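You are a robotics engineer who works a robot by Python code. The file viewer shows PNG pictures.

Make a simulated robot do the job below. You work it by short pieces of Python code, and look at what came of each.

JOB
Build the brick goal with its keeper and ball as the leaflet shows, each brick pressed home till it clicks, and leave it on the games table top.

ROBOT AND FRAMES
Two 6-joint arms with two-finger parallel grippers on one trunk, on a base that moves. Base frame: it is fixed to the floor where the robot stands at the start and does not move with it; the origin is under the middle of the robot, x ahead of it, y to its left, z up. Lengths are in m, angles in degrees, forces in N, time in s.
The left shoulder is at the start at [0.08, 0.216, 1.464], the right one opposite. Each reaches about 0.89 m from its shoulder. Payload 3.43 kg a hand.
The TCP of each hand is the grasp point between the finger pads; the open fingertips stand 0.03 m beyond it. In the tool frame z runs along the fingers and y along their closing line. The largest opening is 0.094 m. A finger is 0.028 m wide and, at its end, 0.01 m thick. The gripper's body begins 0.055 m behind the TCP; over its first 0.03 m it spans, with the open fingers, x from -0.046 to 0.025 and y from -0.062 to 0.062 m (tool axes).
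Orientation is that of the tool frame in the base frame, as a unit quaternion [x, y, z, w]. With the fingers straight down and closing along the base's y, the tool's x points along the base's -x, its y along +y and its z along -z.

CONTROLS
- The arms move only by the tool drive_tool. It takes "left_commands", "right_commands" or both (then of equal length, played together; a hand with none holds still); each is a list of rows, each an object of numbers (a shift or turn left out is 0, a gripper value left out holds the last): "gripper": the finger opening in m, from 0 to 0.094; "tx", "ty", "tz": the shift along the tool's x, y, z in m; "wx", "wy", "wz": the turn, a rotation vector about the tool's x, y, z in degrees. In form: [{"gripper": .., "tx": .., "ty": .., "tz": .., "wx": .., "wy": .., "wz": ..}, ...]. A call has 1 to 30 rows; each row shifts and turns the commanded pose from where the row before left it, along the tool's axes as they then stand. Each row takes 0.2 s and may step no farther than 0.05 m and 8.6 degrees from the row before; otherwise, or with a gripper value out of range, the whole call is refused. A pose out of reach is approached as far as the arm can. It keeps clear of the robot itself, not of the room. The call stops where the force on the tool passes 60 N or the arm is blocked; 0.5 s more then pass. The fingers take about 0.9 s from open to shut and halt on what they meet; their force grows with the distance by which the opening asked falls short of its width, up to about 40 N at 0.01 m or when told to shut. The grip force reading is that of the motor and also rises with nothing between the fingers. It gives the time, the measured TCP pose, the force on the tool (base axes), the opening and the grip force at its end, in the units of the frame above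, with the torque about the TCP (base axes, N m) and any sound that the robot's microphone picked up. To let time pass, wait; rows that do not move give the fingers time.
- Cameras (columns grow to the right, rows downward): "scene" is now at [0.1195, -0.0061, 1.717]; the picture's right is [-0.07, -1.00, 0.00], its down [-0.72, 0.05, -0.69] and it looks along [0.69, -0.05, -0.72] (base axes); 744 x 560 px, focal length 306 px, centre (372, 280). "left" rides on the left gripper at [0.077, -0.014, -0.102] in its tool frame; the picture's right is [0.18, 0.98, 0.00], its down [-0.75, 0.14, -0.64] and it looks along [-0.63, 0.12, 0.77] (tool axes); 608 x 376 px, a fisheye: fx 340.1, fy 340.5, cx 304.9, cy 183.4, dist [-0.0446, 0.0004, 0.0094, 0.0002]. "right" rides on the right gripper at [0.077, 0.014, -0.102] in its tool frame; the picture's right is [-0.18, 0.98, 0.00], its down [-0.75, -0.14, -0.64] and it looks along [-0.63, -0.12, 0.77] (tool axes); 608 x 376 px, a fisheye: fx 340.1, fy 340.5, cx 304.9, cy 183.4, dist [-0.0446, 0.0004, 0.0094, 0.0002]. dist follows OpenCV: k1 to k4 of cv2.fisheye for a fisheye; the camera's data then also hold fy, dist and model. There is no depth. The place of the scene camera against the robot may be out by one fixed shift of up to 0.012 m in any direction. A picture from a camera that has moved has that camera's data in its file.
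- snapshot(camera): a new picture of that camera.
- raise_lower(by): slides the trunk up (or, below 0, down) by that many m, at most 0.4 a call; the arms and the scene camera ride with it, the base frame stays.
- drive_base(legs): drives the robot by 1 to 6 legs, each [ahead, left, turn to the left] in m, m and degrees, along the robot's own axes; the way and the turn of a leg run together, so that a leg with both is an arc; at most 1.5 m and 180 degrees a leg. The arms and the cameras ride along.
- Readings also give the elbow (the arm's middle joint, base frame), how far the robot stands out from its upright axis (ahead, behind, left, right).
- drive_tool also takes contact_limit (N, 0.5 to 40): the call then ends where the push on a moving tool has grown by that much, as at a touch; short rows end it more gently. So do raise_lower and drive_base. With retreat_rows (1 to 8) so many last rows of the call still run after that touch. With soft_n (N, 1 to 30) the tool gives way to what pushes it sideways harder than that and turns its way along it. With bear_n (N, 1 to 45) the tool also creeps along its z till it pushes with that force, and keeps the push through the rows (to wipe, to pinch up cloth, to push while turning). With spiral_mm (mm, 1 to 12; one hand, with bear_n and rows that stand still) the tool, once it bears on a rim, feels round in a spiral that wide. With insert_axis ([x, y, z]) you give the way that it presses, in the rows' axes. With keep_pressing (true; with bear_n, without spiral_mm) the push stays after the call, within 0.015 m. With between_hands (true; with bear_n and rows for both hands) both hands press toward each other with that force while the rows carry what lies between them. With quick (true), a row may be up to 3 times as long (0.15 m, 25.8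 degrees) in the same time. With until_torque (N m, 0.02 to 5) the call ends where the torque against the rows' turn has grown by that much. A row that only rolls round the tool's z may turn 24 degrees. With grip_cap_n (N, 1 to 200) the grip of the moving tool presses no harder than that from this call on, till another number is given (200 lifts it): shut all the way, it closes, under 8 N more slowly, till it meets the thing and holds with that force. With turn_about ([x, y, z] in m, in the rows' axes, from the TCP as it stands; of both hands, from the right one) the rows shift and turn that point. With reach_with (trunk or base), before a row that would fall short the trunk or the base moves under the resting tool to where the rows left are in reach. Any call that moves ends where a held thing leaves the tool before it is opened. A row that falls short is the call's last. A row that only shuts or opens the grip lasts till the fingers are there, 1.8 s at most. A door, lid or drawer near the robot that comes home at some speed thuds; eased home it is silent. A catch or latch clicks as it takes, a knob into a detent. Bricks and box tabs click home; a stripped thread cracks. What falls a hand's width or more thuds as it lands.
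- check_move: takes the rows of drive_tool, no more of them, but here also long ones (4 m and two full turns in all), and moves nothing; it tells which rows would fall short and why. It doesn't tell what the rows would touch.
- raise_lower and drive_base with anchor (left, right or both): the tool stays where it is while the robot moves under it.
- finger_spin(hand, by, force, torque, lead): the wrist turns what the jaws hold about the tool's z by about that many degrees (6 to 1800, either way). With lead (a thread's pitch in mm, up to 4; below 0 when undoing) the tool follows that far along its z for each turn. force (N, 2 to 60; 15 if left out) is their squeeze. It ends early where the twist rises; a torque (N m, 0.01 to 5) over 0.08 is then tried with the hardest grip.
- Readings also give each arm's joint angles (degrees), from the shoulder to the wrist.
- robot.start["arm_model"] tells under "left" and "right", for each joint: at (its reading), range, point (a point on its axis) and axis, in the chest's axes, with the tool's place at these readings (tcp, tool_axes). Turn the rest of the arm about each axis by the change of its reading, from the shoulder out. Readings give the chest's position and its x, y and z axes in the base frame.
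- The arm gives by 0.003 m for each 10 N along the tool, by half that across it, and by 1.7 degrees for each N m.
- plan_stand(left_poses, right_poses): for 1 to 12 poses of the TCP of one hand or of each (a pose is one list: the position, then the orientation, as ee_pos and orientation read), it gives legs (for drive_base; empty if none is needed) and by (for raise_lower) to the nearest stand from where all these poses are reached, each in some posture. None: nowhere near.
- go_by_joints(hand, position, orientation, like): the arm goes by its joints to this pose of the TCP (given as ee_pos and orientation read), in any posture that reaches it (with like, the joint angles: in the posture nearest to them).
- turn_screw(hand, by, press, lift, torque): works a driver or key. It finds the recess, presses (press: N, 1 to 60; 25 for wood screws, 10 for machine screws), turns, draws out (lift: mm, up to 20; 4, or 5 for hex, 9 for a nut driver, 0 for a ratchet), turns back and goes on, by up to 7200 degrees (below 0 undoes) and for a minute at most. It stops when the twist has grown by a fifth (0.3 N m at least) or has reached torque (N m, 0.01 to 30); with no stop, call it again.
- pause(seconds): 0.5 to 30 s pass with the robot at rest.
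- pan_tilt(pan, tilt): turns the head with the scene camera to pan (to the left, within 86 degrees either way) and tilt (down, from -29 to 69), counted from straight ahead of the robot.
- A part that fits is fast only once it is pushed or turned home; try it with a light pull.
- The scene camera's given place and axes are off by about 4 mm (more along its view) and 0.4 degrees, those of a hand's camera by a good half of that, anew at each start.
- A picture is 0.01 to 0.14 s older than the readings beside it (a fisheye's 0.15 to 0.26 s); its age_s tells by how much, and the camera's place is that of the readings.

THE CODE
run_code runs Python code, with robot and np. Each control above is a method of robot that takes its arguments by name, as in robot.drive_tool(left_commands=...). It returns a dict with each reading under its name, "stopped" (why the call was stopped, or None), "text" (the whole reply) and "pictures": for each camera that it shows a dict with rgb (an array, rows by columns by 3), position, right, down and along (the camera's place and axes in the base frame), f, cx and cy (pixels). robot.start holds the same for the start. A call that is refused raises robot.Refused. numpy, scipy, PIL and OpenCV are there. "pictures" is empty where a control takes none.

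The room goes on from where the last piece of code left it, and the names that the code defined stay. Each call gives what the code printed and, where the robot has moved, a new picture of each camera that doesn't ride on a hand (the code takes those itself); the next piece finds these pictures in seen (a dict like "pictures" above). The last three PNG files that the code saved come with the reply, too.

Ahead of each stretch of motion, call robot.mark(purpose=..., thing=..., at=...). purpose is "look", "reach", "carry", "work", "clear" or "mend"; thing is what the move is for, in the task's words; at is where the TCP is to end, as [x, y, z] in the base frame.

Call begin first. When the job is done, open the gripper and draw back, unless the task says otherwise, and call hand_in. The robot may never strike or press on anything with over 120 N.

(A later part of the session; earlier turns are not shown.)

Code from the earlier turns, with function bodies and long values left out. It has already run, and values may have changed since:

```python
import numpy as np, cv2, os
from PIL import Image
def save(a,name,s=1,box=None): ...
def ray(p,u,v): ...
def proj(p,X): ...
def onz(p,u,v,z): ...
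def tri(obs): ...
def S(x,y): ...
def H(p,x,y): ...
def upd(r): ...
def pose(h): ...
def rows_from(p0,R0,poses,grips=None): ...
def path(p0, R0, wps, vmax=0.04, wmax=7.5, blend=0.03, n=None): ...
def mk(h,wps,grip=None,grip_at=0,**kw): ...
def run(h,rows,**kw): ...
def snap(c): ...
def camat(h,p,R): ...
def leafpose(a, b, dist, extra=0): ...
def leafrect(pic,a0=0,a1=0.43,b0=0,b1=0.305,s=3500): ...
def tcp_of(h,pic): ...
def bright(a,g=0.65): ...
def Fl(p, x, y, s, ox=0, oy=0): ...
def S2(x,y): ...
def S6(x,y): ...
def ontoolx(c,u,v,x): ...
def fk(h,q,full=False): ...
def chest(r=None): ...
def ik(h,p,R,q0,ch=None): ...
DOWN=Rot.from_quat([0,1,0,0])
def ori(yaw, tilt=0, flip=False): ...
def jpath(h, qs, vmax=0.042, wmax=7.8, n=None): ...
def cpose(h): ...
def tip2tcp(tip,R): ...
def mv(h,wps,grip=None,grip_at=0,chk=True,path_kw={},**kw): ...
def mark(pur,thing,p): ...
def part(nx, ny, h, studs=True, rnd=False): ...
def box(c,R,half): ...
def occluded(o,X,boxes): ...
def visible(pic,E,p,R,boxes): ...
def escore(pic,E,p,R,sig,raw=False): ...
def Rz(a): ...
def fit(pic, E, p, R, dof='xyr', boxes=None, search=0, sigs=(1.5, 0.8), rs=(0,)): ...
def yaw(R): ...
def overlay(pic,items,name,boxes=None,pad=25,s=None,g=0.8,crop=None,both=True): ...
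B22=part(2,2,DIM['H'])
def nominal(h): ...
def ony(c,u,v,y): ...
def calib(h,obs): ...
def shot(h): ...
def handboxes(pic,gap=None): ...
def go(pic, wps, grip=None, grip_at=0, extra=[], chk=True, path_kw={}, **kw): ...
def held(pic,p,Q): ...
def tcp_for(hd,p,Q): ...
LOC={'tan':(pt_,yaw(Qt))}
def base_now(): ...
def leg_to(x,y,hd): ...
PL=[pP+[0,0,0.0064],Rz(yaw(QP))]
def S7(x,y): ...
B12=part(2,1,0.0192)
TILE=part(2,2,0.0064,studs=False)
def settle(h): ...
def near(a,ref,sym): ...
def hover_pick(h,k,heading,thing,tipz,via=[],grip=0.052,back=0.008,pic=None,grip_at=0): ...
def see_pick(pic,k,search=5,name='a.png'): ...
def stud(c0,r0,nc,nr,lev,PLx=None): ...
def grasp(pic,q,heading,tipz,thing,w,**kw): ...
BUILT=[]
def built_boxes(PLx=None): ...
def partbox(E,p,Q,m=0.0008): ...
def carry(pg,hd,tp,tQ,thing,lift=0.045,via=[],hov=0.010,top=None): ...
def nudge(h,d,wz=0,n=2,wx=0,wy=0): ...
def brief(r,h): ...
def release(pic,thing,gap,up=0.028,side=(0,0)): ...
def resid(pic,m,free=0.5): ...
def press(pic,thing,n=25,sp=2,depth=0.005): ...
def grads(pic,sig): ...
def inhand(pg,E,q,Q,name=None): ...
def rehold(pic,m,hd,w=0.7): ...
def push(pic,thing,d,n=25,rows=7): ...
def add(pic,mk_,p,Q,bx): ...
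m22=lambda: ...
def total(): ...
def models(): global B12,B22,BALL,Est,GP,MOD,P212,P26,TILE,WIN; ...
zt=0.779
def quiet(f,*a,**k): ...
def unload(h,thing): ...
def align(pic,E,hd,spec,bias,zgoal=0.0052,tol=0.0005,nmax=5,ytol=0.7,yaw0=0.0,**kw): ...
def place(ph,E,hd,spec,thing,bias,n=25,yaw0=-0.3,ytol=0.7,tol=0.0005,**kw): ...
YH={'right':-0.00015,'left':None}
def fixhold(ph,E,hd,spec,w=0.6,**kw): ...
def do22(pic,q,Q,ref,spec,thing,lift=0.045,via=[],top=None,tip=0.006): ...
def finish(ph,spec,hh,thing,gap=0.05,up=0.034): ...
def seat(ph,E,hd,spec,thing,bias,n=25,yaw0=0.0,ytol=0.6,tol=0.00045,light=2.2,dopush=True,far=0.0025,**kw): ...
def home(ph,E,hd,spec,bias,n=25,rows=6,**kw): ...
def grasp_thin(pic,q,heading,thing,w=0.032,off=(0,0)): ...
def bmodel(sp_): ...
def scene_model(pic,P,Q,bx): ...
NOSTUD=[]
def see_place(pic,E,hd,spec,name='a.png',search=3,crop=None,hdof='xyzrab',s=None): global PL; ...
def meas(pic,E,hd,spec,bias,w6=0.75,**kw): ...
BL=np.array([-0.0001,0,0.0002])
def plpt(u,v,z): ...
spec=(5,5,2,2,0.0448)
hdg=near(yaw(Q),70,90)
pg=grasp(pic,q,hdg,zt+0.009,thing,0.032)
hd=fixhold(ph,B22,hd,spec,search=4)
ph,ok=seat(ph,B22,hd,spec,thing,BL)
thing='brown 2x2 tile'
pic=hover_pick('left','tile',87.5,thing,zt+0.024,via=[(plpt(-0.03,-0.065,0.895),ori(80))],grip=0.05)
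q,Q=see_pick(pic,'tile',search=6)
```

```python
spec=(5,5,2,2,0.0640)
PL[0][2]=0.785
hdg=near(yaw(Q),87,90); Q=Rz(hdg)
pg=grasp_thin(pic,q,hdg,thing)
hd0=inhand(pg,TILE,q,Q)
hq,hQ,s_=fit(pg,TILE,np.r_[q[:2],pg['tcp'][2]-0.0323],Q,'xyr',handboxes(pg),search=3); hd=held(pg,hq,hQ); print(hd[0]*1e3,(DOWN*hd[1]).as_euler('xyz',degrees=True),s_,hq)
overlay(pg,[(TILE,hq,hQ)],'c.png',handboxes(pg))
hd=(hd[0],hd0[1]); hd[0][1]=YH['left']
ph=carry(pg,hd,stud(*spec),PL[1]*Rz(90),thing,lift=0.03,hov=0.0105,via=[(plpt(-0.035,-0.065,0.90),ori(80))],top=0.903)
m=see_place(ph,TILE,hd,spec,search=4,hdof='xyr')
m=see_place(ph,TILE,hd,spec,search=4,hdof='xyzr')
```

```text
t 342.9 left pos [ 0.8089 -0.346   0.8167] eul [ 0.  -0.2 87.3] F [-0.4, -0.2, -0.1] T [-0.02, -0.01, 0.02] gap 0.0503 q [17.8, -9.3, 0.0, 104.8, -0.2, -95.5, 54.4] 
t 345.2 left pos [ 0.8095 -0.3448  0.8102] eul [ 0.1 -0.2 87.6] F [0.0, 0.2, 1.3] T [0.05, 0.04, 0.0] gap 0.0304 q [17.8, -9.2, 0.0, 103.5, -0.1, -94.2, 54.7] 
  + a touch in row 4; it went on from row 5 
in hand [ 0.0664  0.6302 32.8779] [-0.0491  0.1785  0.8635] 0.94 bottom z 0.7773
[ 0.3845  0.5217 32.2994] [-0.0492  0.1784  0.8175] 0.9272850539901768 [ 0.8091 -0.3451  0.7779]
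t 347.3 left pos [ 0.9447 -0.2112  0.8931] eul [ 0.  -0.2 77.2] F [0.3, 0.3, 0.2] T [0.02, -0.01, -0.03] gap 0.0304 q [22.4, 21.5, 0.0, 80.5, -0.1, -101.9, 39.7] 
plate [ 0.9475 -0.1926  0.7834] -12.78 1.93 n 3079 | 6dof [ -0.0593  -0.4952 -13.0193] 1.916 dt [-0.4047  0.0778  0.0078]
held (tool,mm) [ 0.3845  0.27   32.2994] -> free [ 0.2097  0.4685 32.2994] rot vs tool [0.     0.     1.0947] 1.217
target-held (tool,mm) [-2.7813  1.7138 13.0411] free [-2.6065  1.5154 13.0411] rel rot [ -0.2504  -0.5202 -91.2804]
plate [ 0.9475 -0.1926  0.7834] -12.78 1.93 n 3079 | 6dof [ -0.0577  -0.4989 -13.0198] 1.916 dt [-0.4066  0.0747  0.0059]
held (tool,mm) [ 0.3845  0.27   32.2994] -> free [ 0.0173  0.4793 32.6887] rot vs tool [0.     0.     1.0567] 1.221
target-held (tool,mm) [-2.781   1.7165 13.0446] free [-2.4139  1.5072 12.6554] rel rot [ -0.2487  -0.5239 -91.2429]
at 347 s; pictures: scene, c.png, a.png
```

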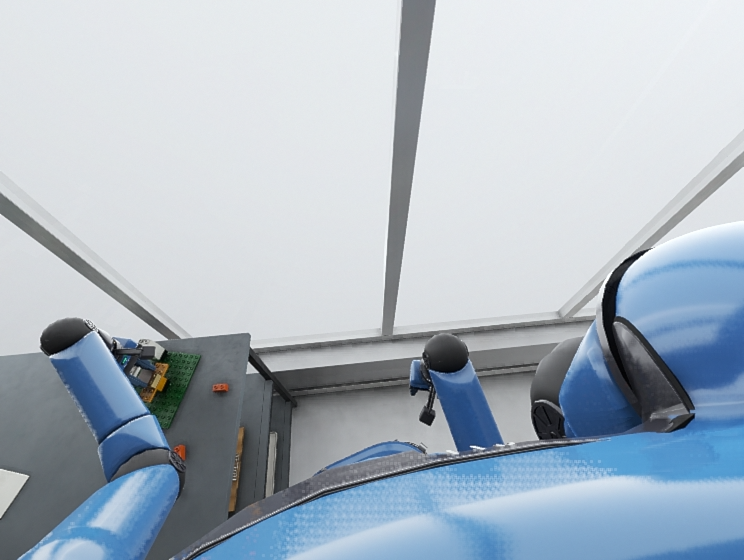

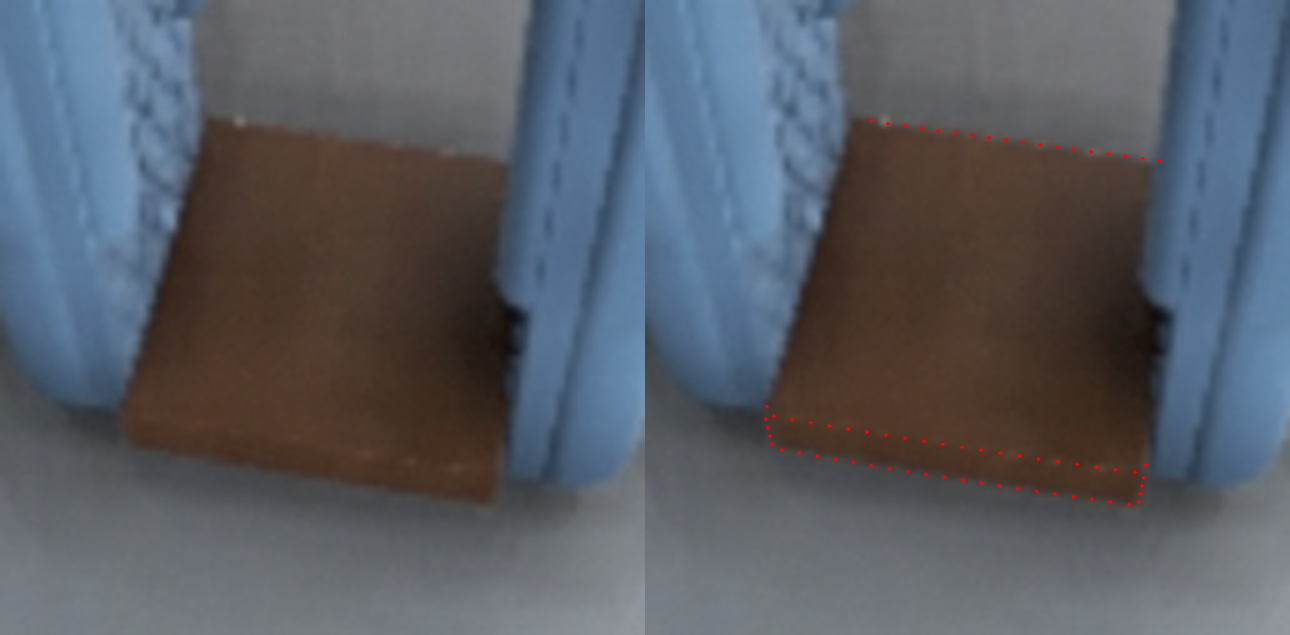

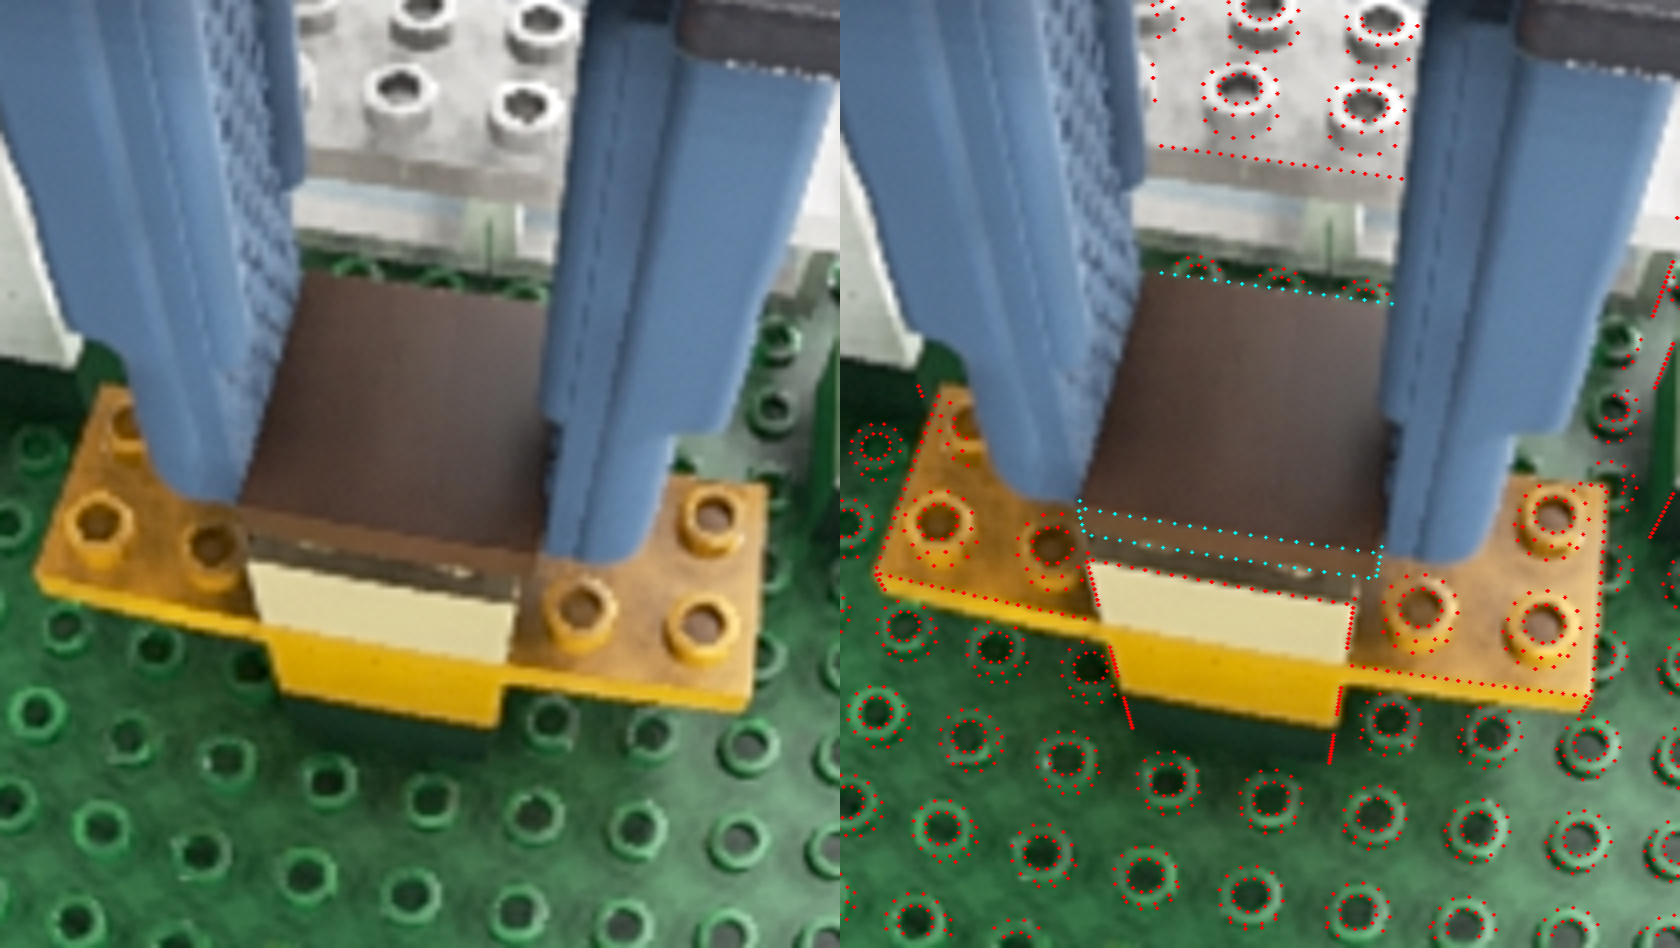

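```python
hd[0][0]=0.00028; hd[0][1]=0.00035
ph,ok=seat(ph,TILE,hd,spec,thing,BL,hdof='xyr',ytol=0.8)
print(ok)
```

```text
resid mm [-2.58  1.53 12.84] yaw -0.19 | free-held [-0.07  0.12 -0.  ] [0.  0.  1.1] plate [ 0.9477 -0.1928  0.7834] [ -0.06  -0.49 -13.02]
  resid mm [ 0.76 -0.77  6.73] yaw -0.21 | free-held [-0.18  0.21  0.  ] [0.  0.  0.5] plate [ 0.9477 -0.1935  0.7838] [ -0.18  -0.37 -12.91]
  resid mm [ 0.15 -0.26  3.19] yaw -0.29 | free-held [-0.03 -0.27  0.  ] [0.   0.   0.16] plate [ 0.9471 -0.1925  0.7842] [ -0.2   -0.36 -13.07]
t 350.4 left pos [ 0.9429 -0.2088  0.8789] eul [ 0.1 -0.2 77.2] F [-2.8, -0.6, 25.5] T [-0.19, 0.25, -0.01] gap 0.0304 q [22.8, 22.0, 0.0, 77.0, -0.2, -99.1, 39.3] 
  + heard click
  mean F [-2.19, -0.28, 17.99]
  resid mm [ 0.08 -0.19 -0.37] yaw -0.3 | free-held [-0.08  0.07  0.  ] [0.  0.  0.5] plate [ 0.9471 -0.1916  0.7852] [ -0.17  -0.3  -13.09]
CLICK
True
at 350 s; pictures: scene, a.png
```

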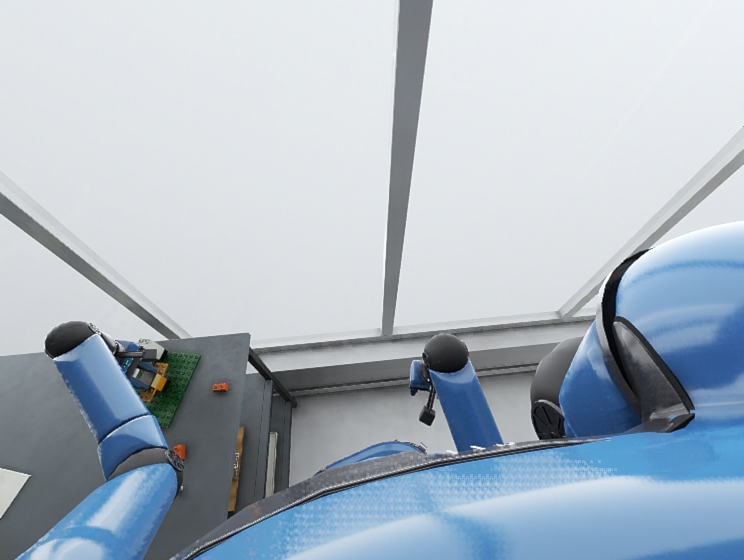

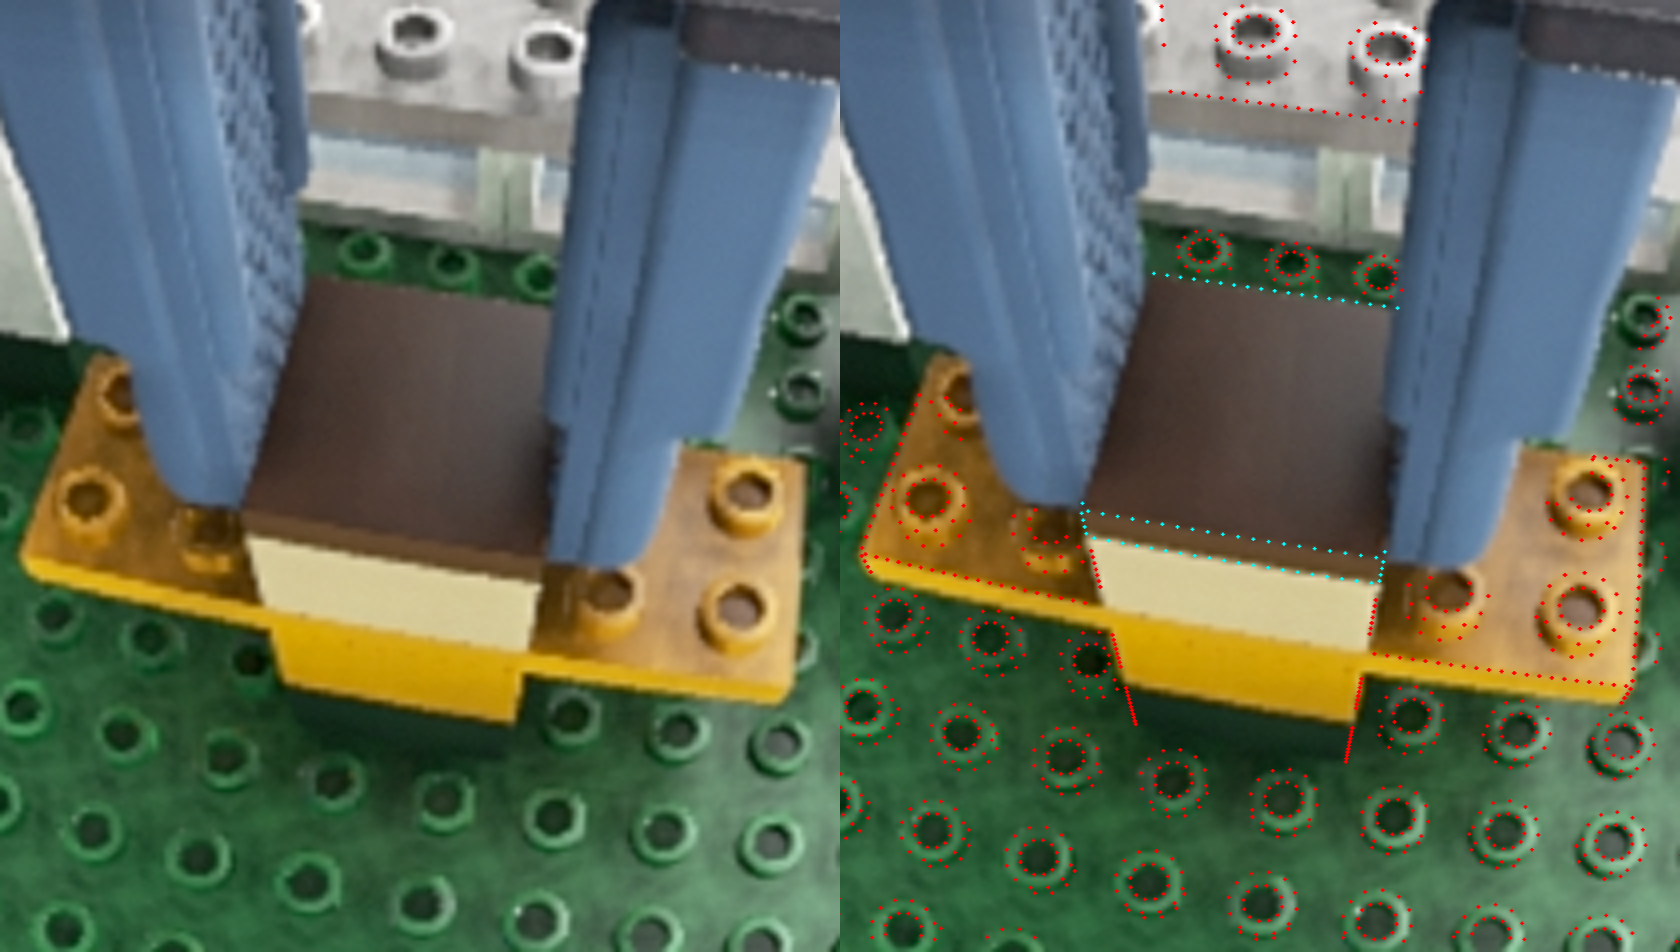

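```python
NOSTUD.append(tuple(spec)+(0.0064,))
finish(ph,spec,0.0064,thing,gap=0.04,up=0.018)
thing='orange 1x2 brick'
pic=hover_pick('left','or1',89.7,thing,zt+0.034,via=[(plpt(0.003,-0.06,0.897),ori(81))],grip=0.036,grip_at=1)
q,Q=see_pick(pic,'or1',search=6)
save(bright(pic['rgb'],0.8)[::-1,::-1].copy(),'b.png',2)
```

```text
t 352.6 left pos [ 0.9432 -0.2063  0.898 ] eul [ 0.1 -0.2 77.2] F [-0.3, -0.3, -0.4] T [-0.02, -0.02, 0.03] gap 0.0398 q [22.8, 21.7, 0.0, 81.1, -0.2, -102.7, 39.3] 
t 354.2 left pos [ 0.9211 -0.3741  0.8401] eul [-0.2 -0.2 89.7] F [-0.3, 0.2, -0.9] T [-0.02, -0.01, -0.01] gap 0.0356 q [5.1, 4.3, 0.0, 94.4, 0.0, -98.5, 69.5] 
or1 at [ 0.9195 -0.3695  0.779 ] 90.23 1.92 | free z [ 0.9195 -0.3692  0.7785] 1.92
at 354 s; pictures: scene, a.png, b.png
```

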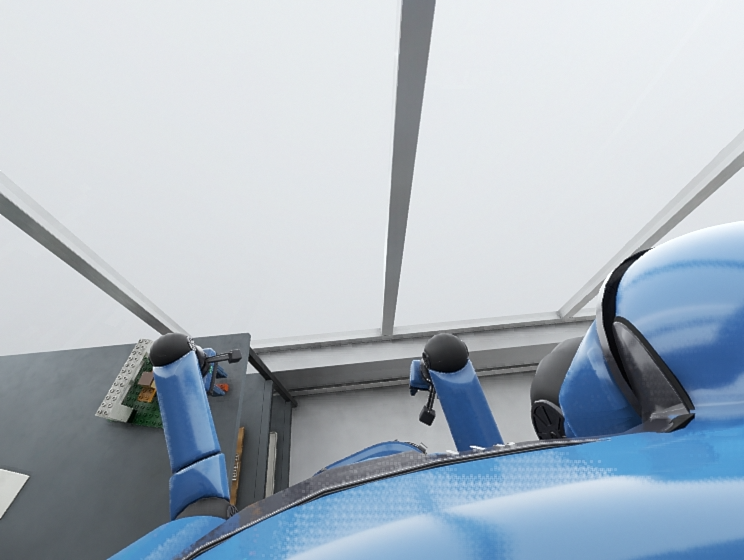

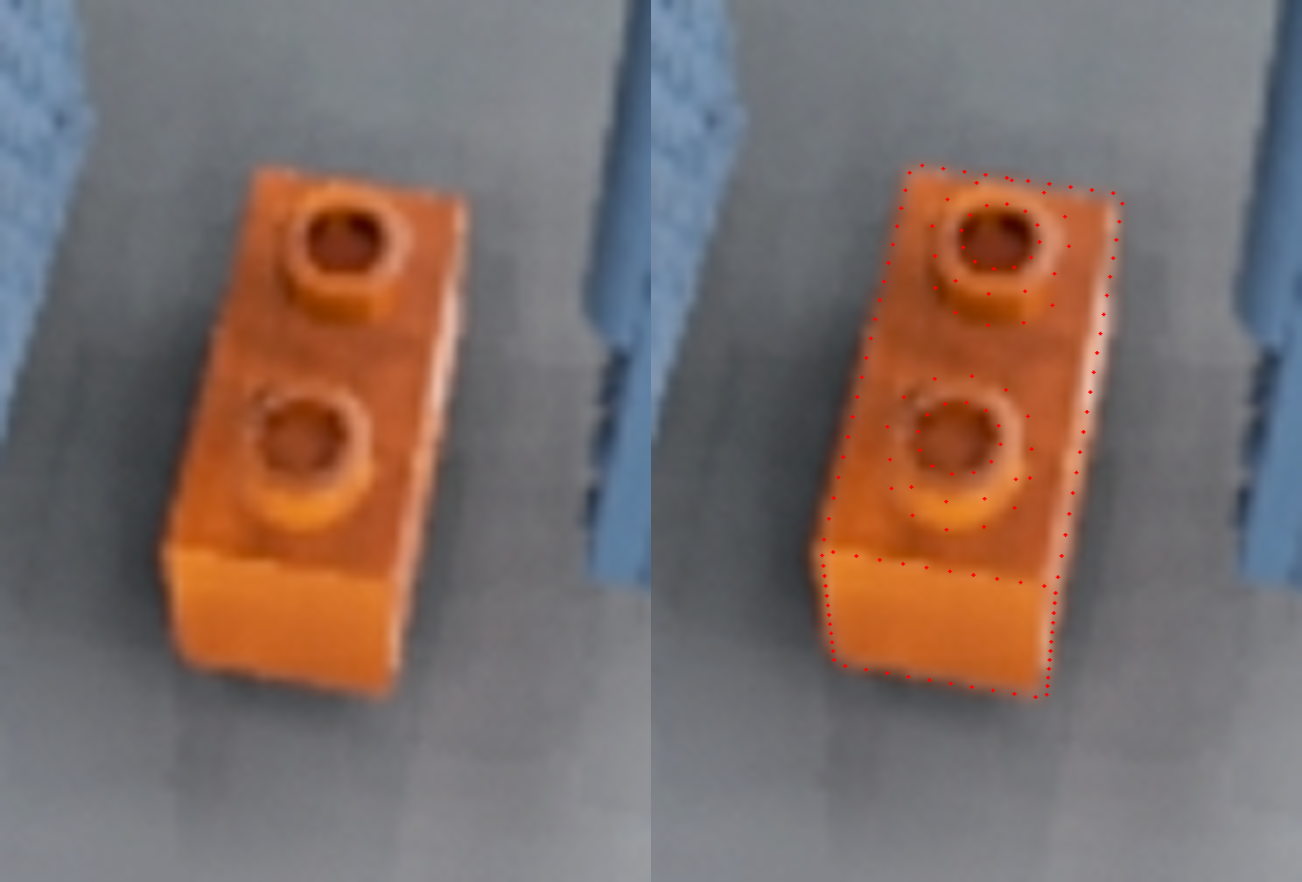

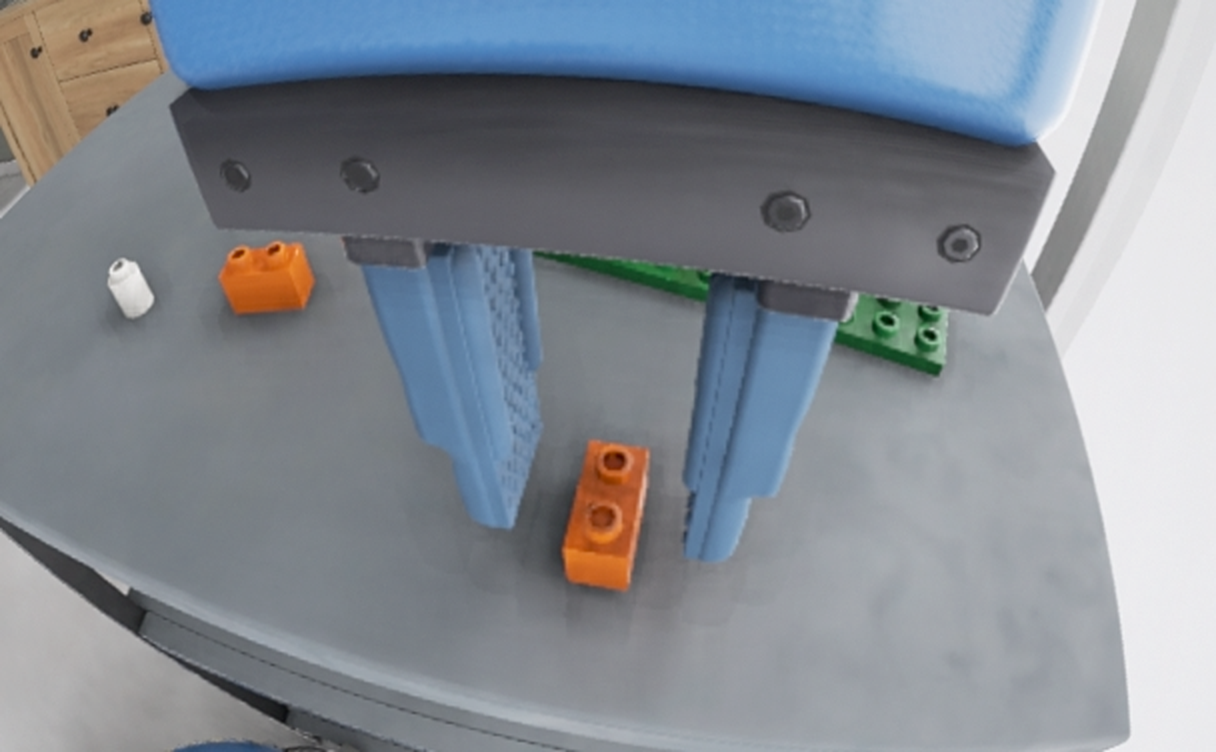

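```python
spec=(8,5,1,2,0.0448)
PL[0][2]=0.785
hdg=near(yaw(Q),90,180); Q=Rz(hdg)
pg=grasp(pic,q,hdg,zt+0.009,thing,0.016); hd=inhand(pg,B12,q,Q,name='c.png'); print(hd[0]*1e3)
hy=yaw(PL[1])+90
hd[0][1]=YH['left']
ph=carry(pg,hd,stud(*spec)+PL[1].apply([0.0007,0,0]),PL[1]*Rz(90),thing,lift=0.03,hov=0.0105,via=[(plpt(0.038,-0.065,0.892),ori(hy))],top=0.895)
m=see_place(ph,B12,hd,spec,search=4)
save(bright(ph['rgb'],0.8)[::-1,::-1].copy(),'b.png',2)
```

```text
t 355.8 left pos [ 0.9212 -0.3698  0.8196] eul [-0.2  0.  90.2] F [0.0, 0.6, 0.6] T [-0.02, 0.02, 0.01] gap 0.0145 q [5.9, 4.7, 0.0, 90.3, 0.1, -95.0, 69.3] 
  mean F [0.07, 0.24, -0.08]
in hand [-4.1182  0.1557 41.6682] [0.0903 0.0559 0.5827] 1.61 bottom z 0.7786
[-4.1182  0.1557 41.6682]
t 357.8 left pos [ 0.9832 -0.2199  0.8806] eul [ 0.1  0.1 77. ] F [-0.1, 0.1, 0.3] T [0.02, -0.02, 0.05] gap 0.0145 q [19.1, 26.3, 0.0, 70.9, 0.0, -97.4, 42.8] 
plate [ 0.9471 -0.1926  0.7843] -12.84 1.669 n 2780 | 6dof [ -0.1462  -0.4196 -12.9986] 1.637 dt [-0.2431 -0.0897  0.4545]
held (tool,mm) [-4.1182  0.27   41.6682] -> free [-4.1624  0.1599 41.7056] rot vs tool [-0.7299 -0.0492  0.5563] 1.756
target-held (tool,mm) [ 1.3982  0.6598 10.1245] free [ 1.4424  0.7699 10.087 ] rel rot [ -0.0349   0.1204 -90.5874]
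at 358 s; pictures: scene, c.png, a.png, b.png
```

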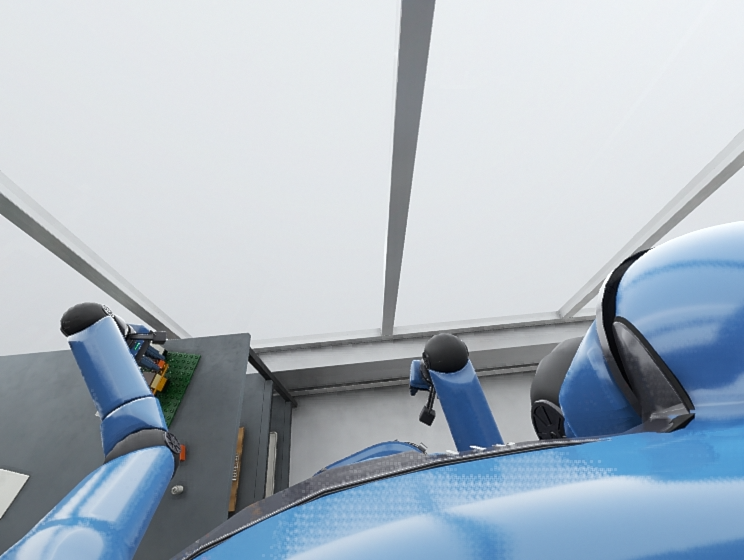

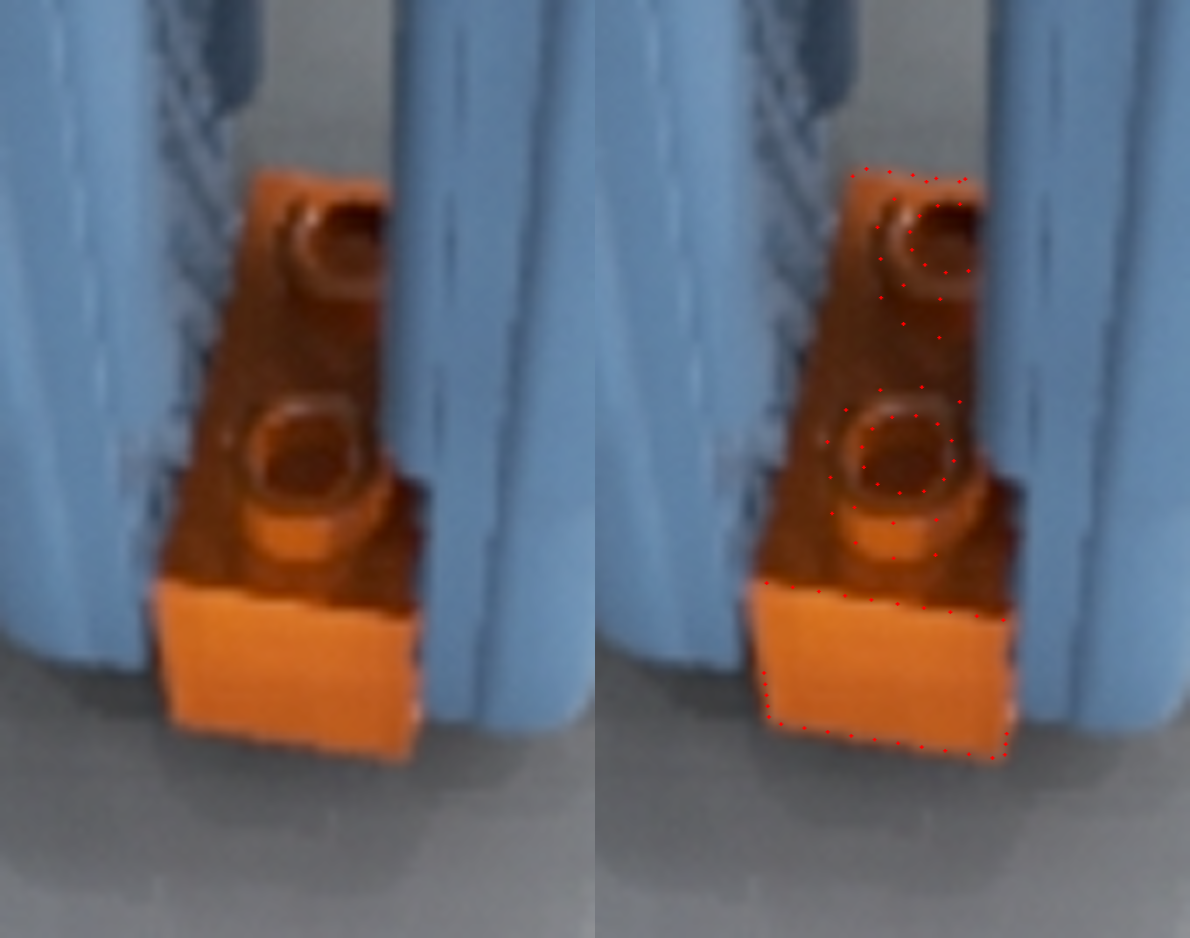

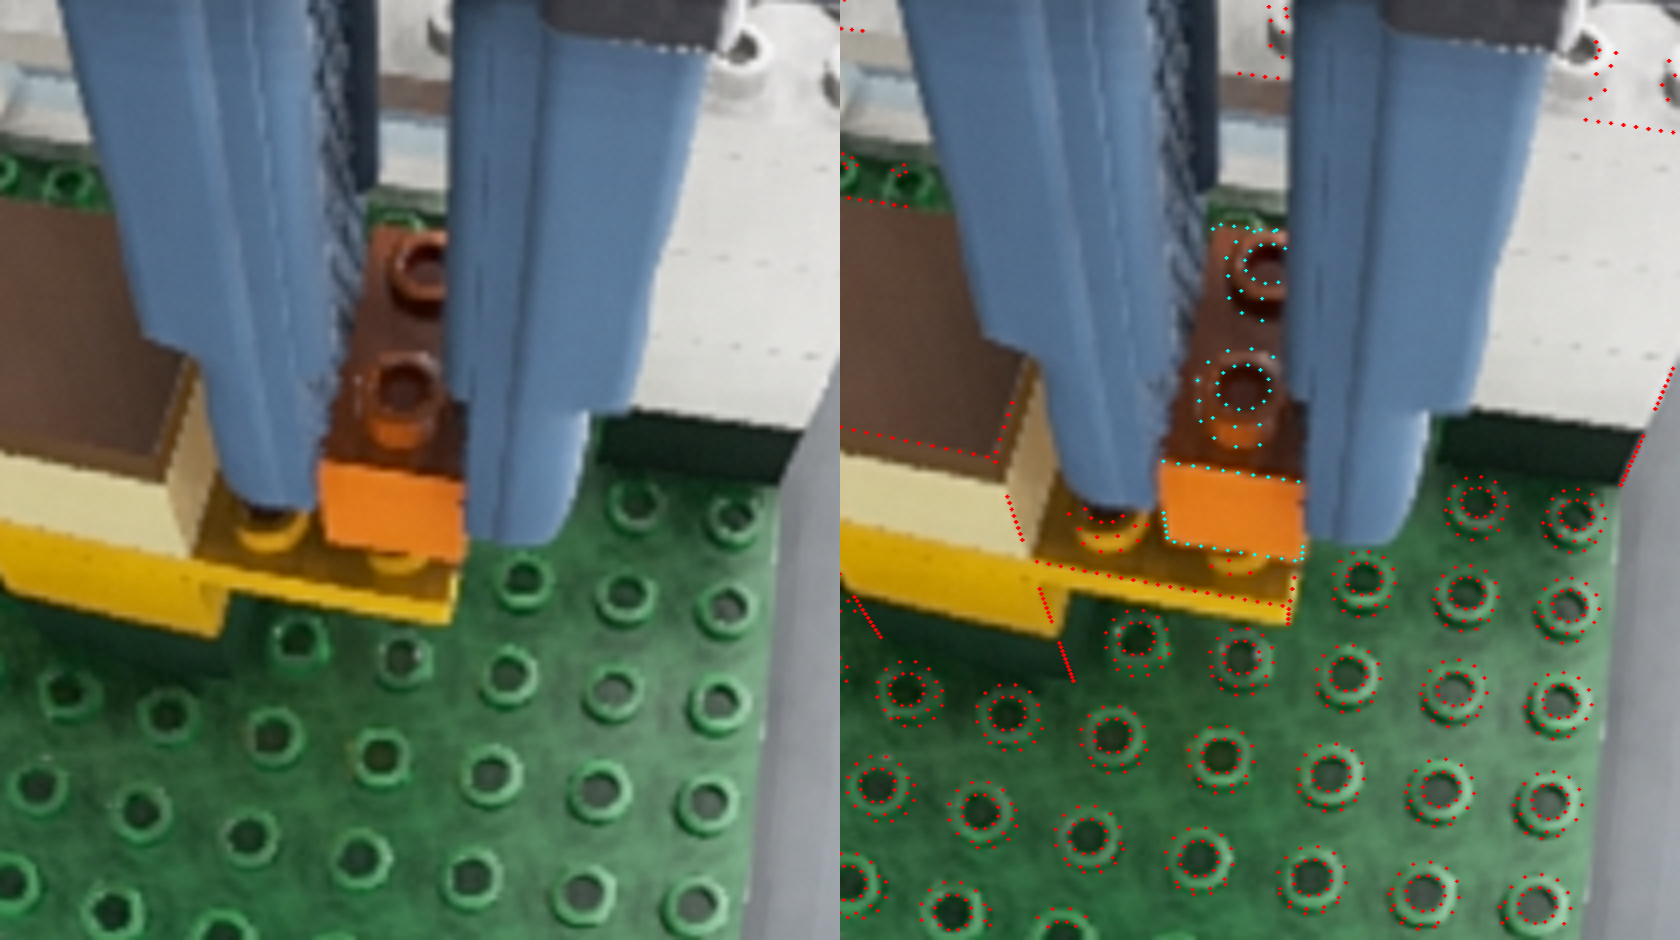

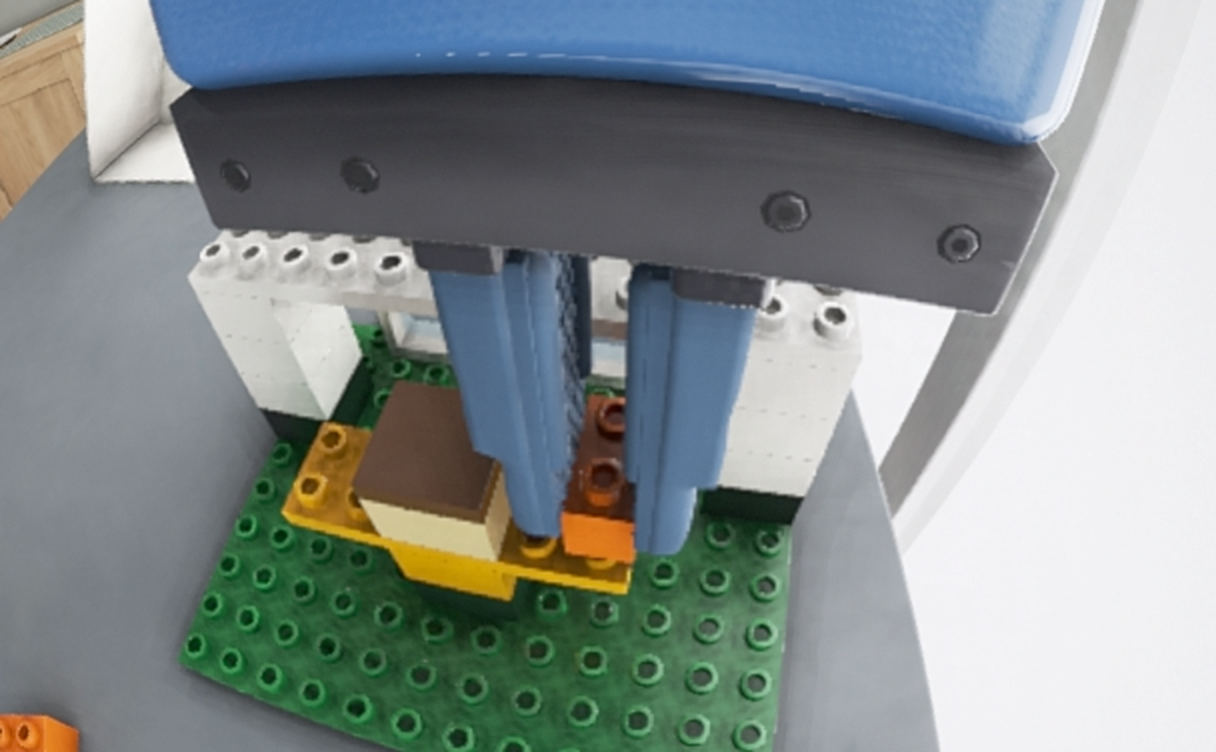

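```python
hd[0][0]=-0.00414; hd[0][2]=0.04169
ph,ok=seat(ph,B12,hd,spec,thing,BL,dopush=False)
m,d,dy=meas(ph,B12,hd,spec,BL)
```

```text
resid mm [ 1.48  0.61 10.02] yaw -0.03 | free-held [-0.01 -0.14 -0.06] [-0.69 -0.14  0.43] plate [ 0.9472 -0.1928  0.7844] [ -0.14  -0.42 -13.  ]
  resid mm [0.29 0.07 7.16] yaw -0.07 | free-held [ 0.47 -0.45 -0.58] [-1.2   0.33  0.52] plate [ 0.947  -0.1923  0.7839] [ -0.21  -0.38 -13.03]
  resid mm [0.59 0.39 4.51] yaw -0.06 | free-held [ 0.23 -0.16 -0.25] [0.14 0.19 0.34] plate [ 0.9471 -0.1924  0.7837] [ -0.18  -0.31 -13.1 ]
  resid mm [ 0.12 -0.26  3.45] yaw -0.07 | free-held [ 0.   -0.2   0.02] [-0.89  0.09  0.03] plate [ 0.9473 -0.1945  0.784 ] [ -0.17  -0.37 -13.05]
not pushed; seated: True
  resid mm [ 0.12 -0.26  3.45] yaw -0.07 | free-held [ 0.   -0.2   0.02] [-0.89  0.09  0.03] plate [ 0.9473 -0.1945  0.784 ] [ -0.17  -0.37 -13.05]
at 361 s; pictures: scene, a.png
```

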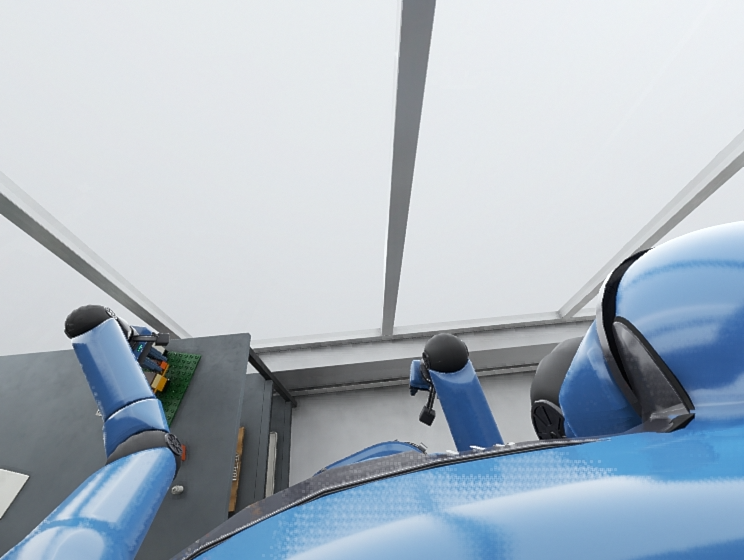

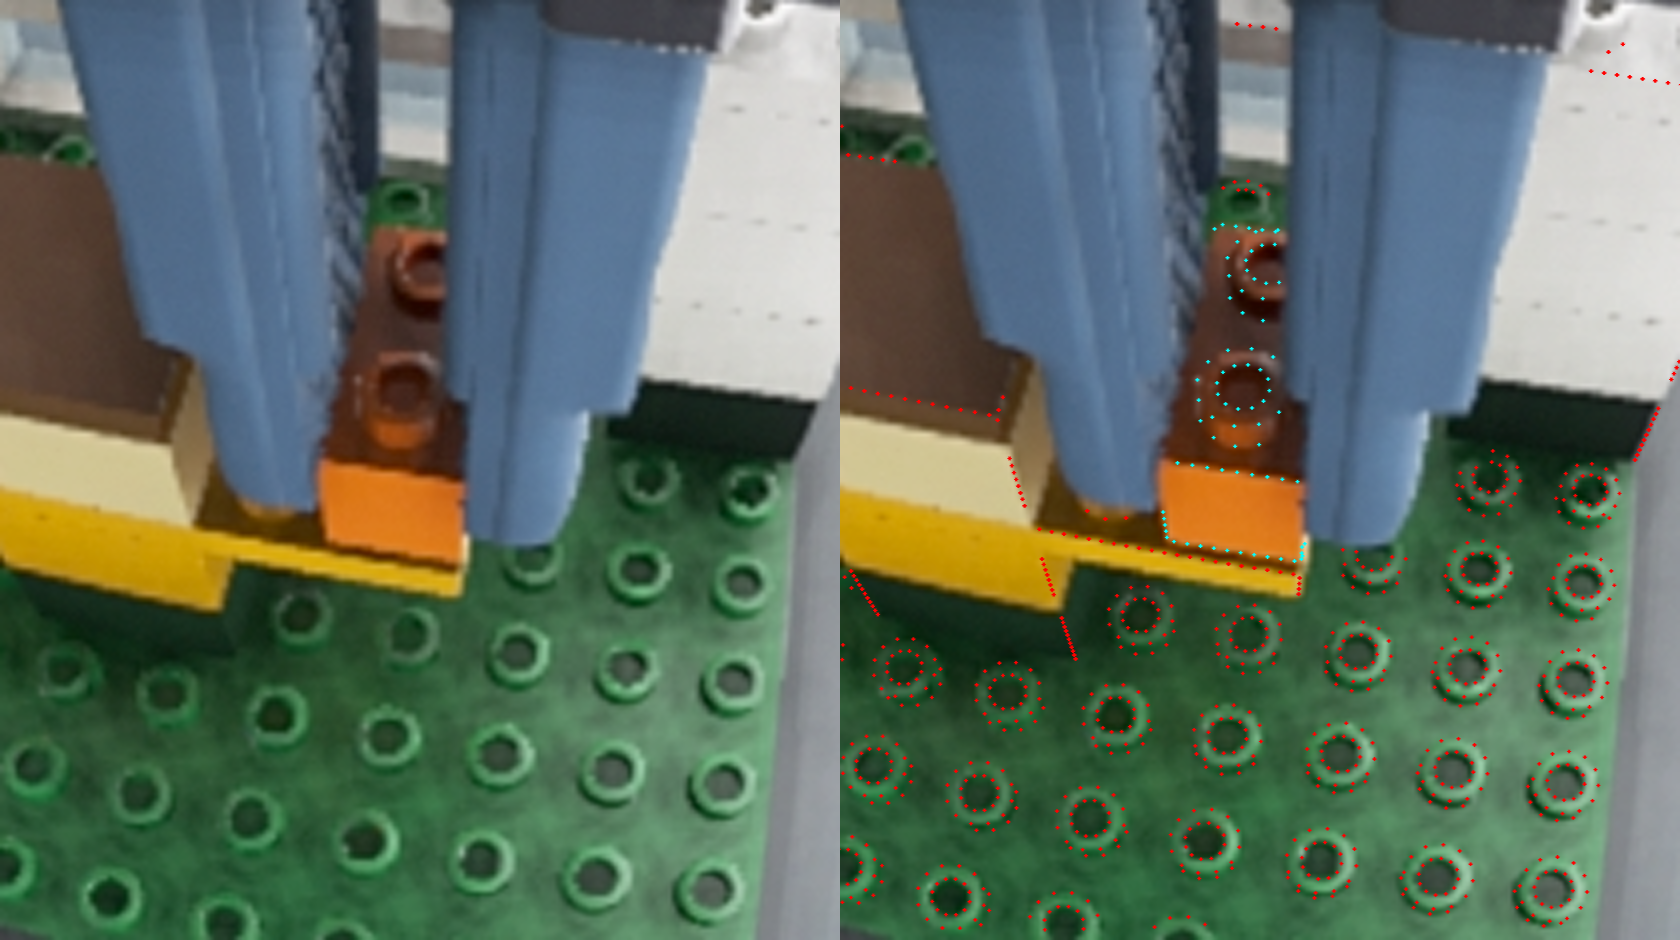

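```python
ph,ok=home(ph,B12,hd,spec,BL,n=7,rows=6)
```

```text
t 362.2 left pos [ 0.9816 -0.2239  0.8713] eul [ 0.2  0.  77. ] F [0.2, 0.2, 4.7] T [0.07, 0.01, 0.0] gap 0.0144 q [19.0, 25.8, 0.0, 69.7, -0.1, -95.8, 43.0] 
  + heard click
  mean F [-0.54, 0.29, 4.41]
  resid mm [ 0.11 -0.13  0.91] yaw -0.12 | free-held [-0.58 -0.29  0.53] [-0.87 -0.46  0.94] plate [ 0.9477 -0.1928  0.7843] [ -0.23  -0.26 -13.06]
CLICK
at 362 s; pictures: scene, a.png
```

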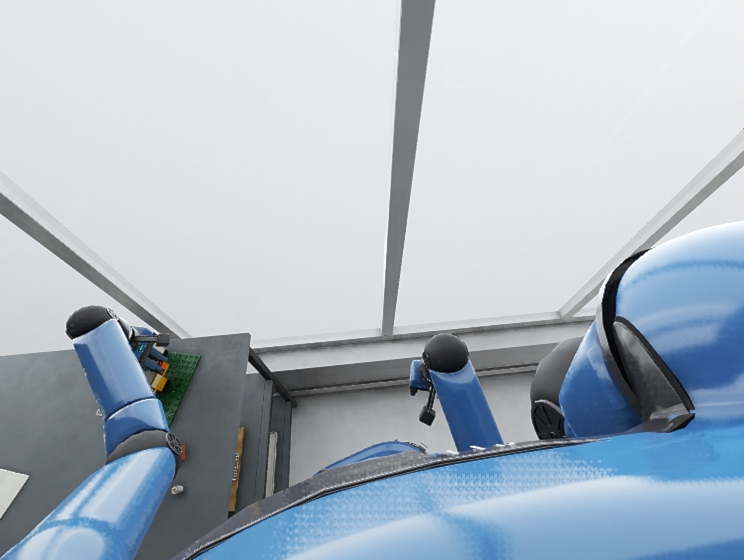

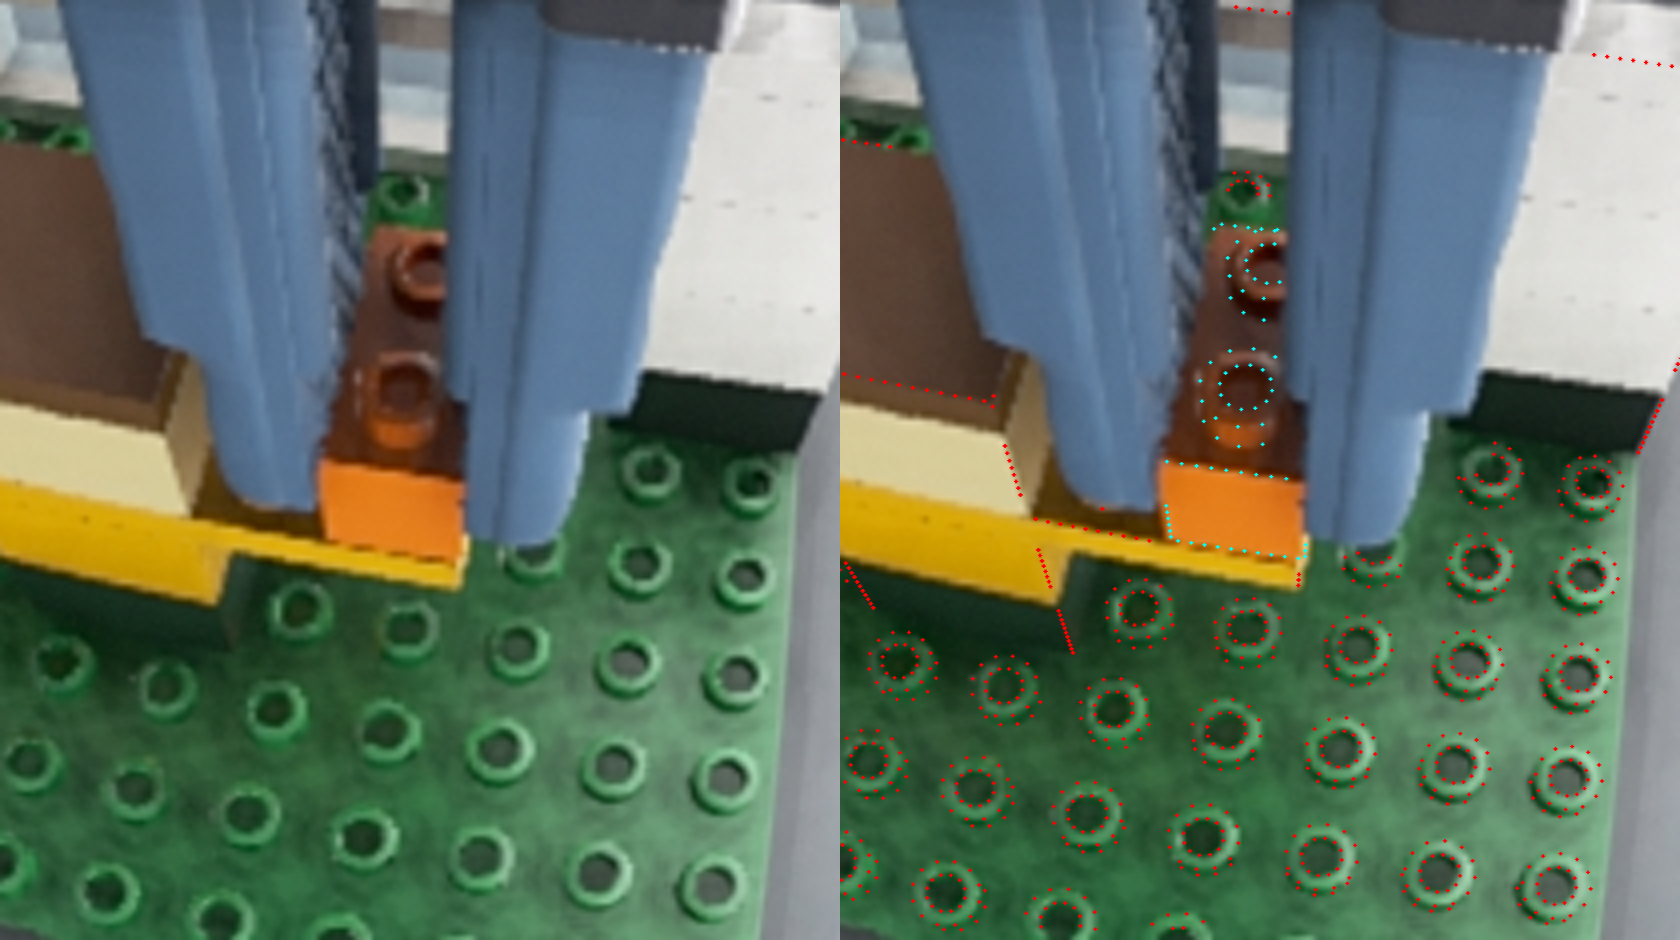

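```python
ph=settle('left'); m,d,dy=meas(ph,B12,hd,spec,BL)
cuv=proj(ph,ph['tcp']+ph['R'].apply(hd[0]+[0.016,0,0]))[0]; print(cuv, ph['tcp'])
x0,y0=int(cuv[0])-45,int(cuv[1])-25
a=ph['rgb'][y0:y0+60,x0:x0+90][::-1,::-1]
Image.fromarray(cv2.resize(a.copy(),None,fx=12,fy=12,interpolation=cv2.INTER_CUBIC)).save('b.png')
```

```text
resid mm [ 0.11 -0.13  0.91] yaw -0.12 | free-held [-0.58 -0.29  0.55] [-0.89 -0.4   0.93] plate [ 0.9477 -0.1928  0.7843] [ -0.24  -0.26 -13.06]
[308.6006  96.1223] [ 0.9823 -0.2213  0.8721]
at 362 s; pictures: a.png, b.png
```

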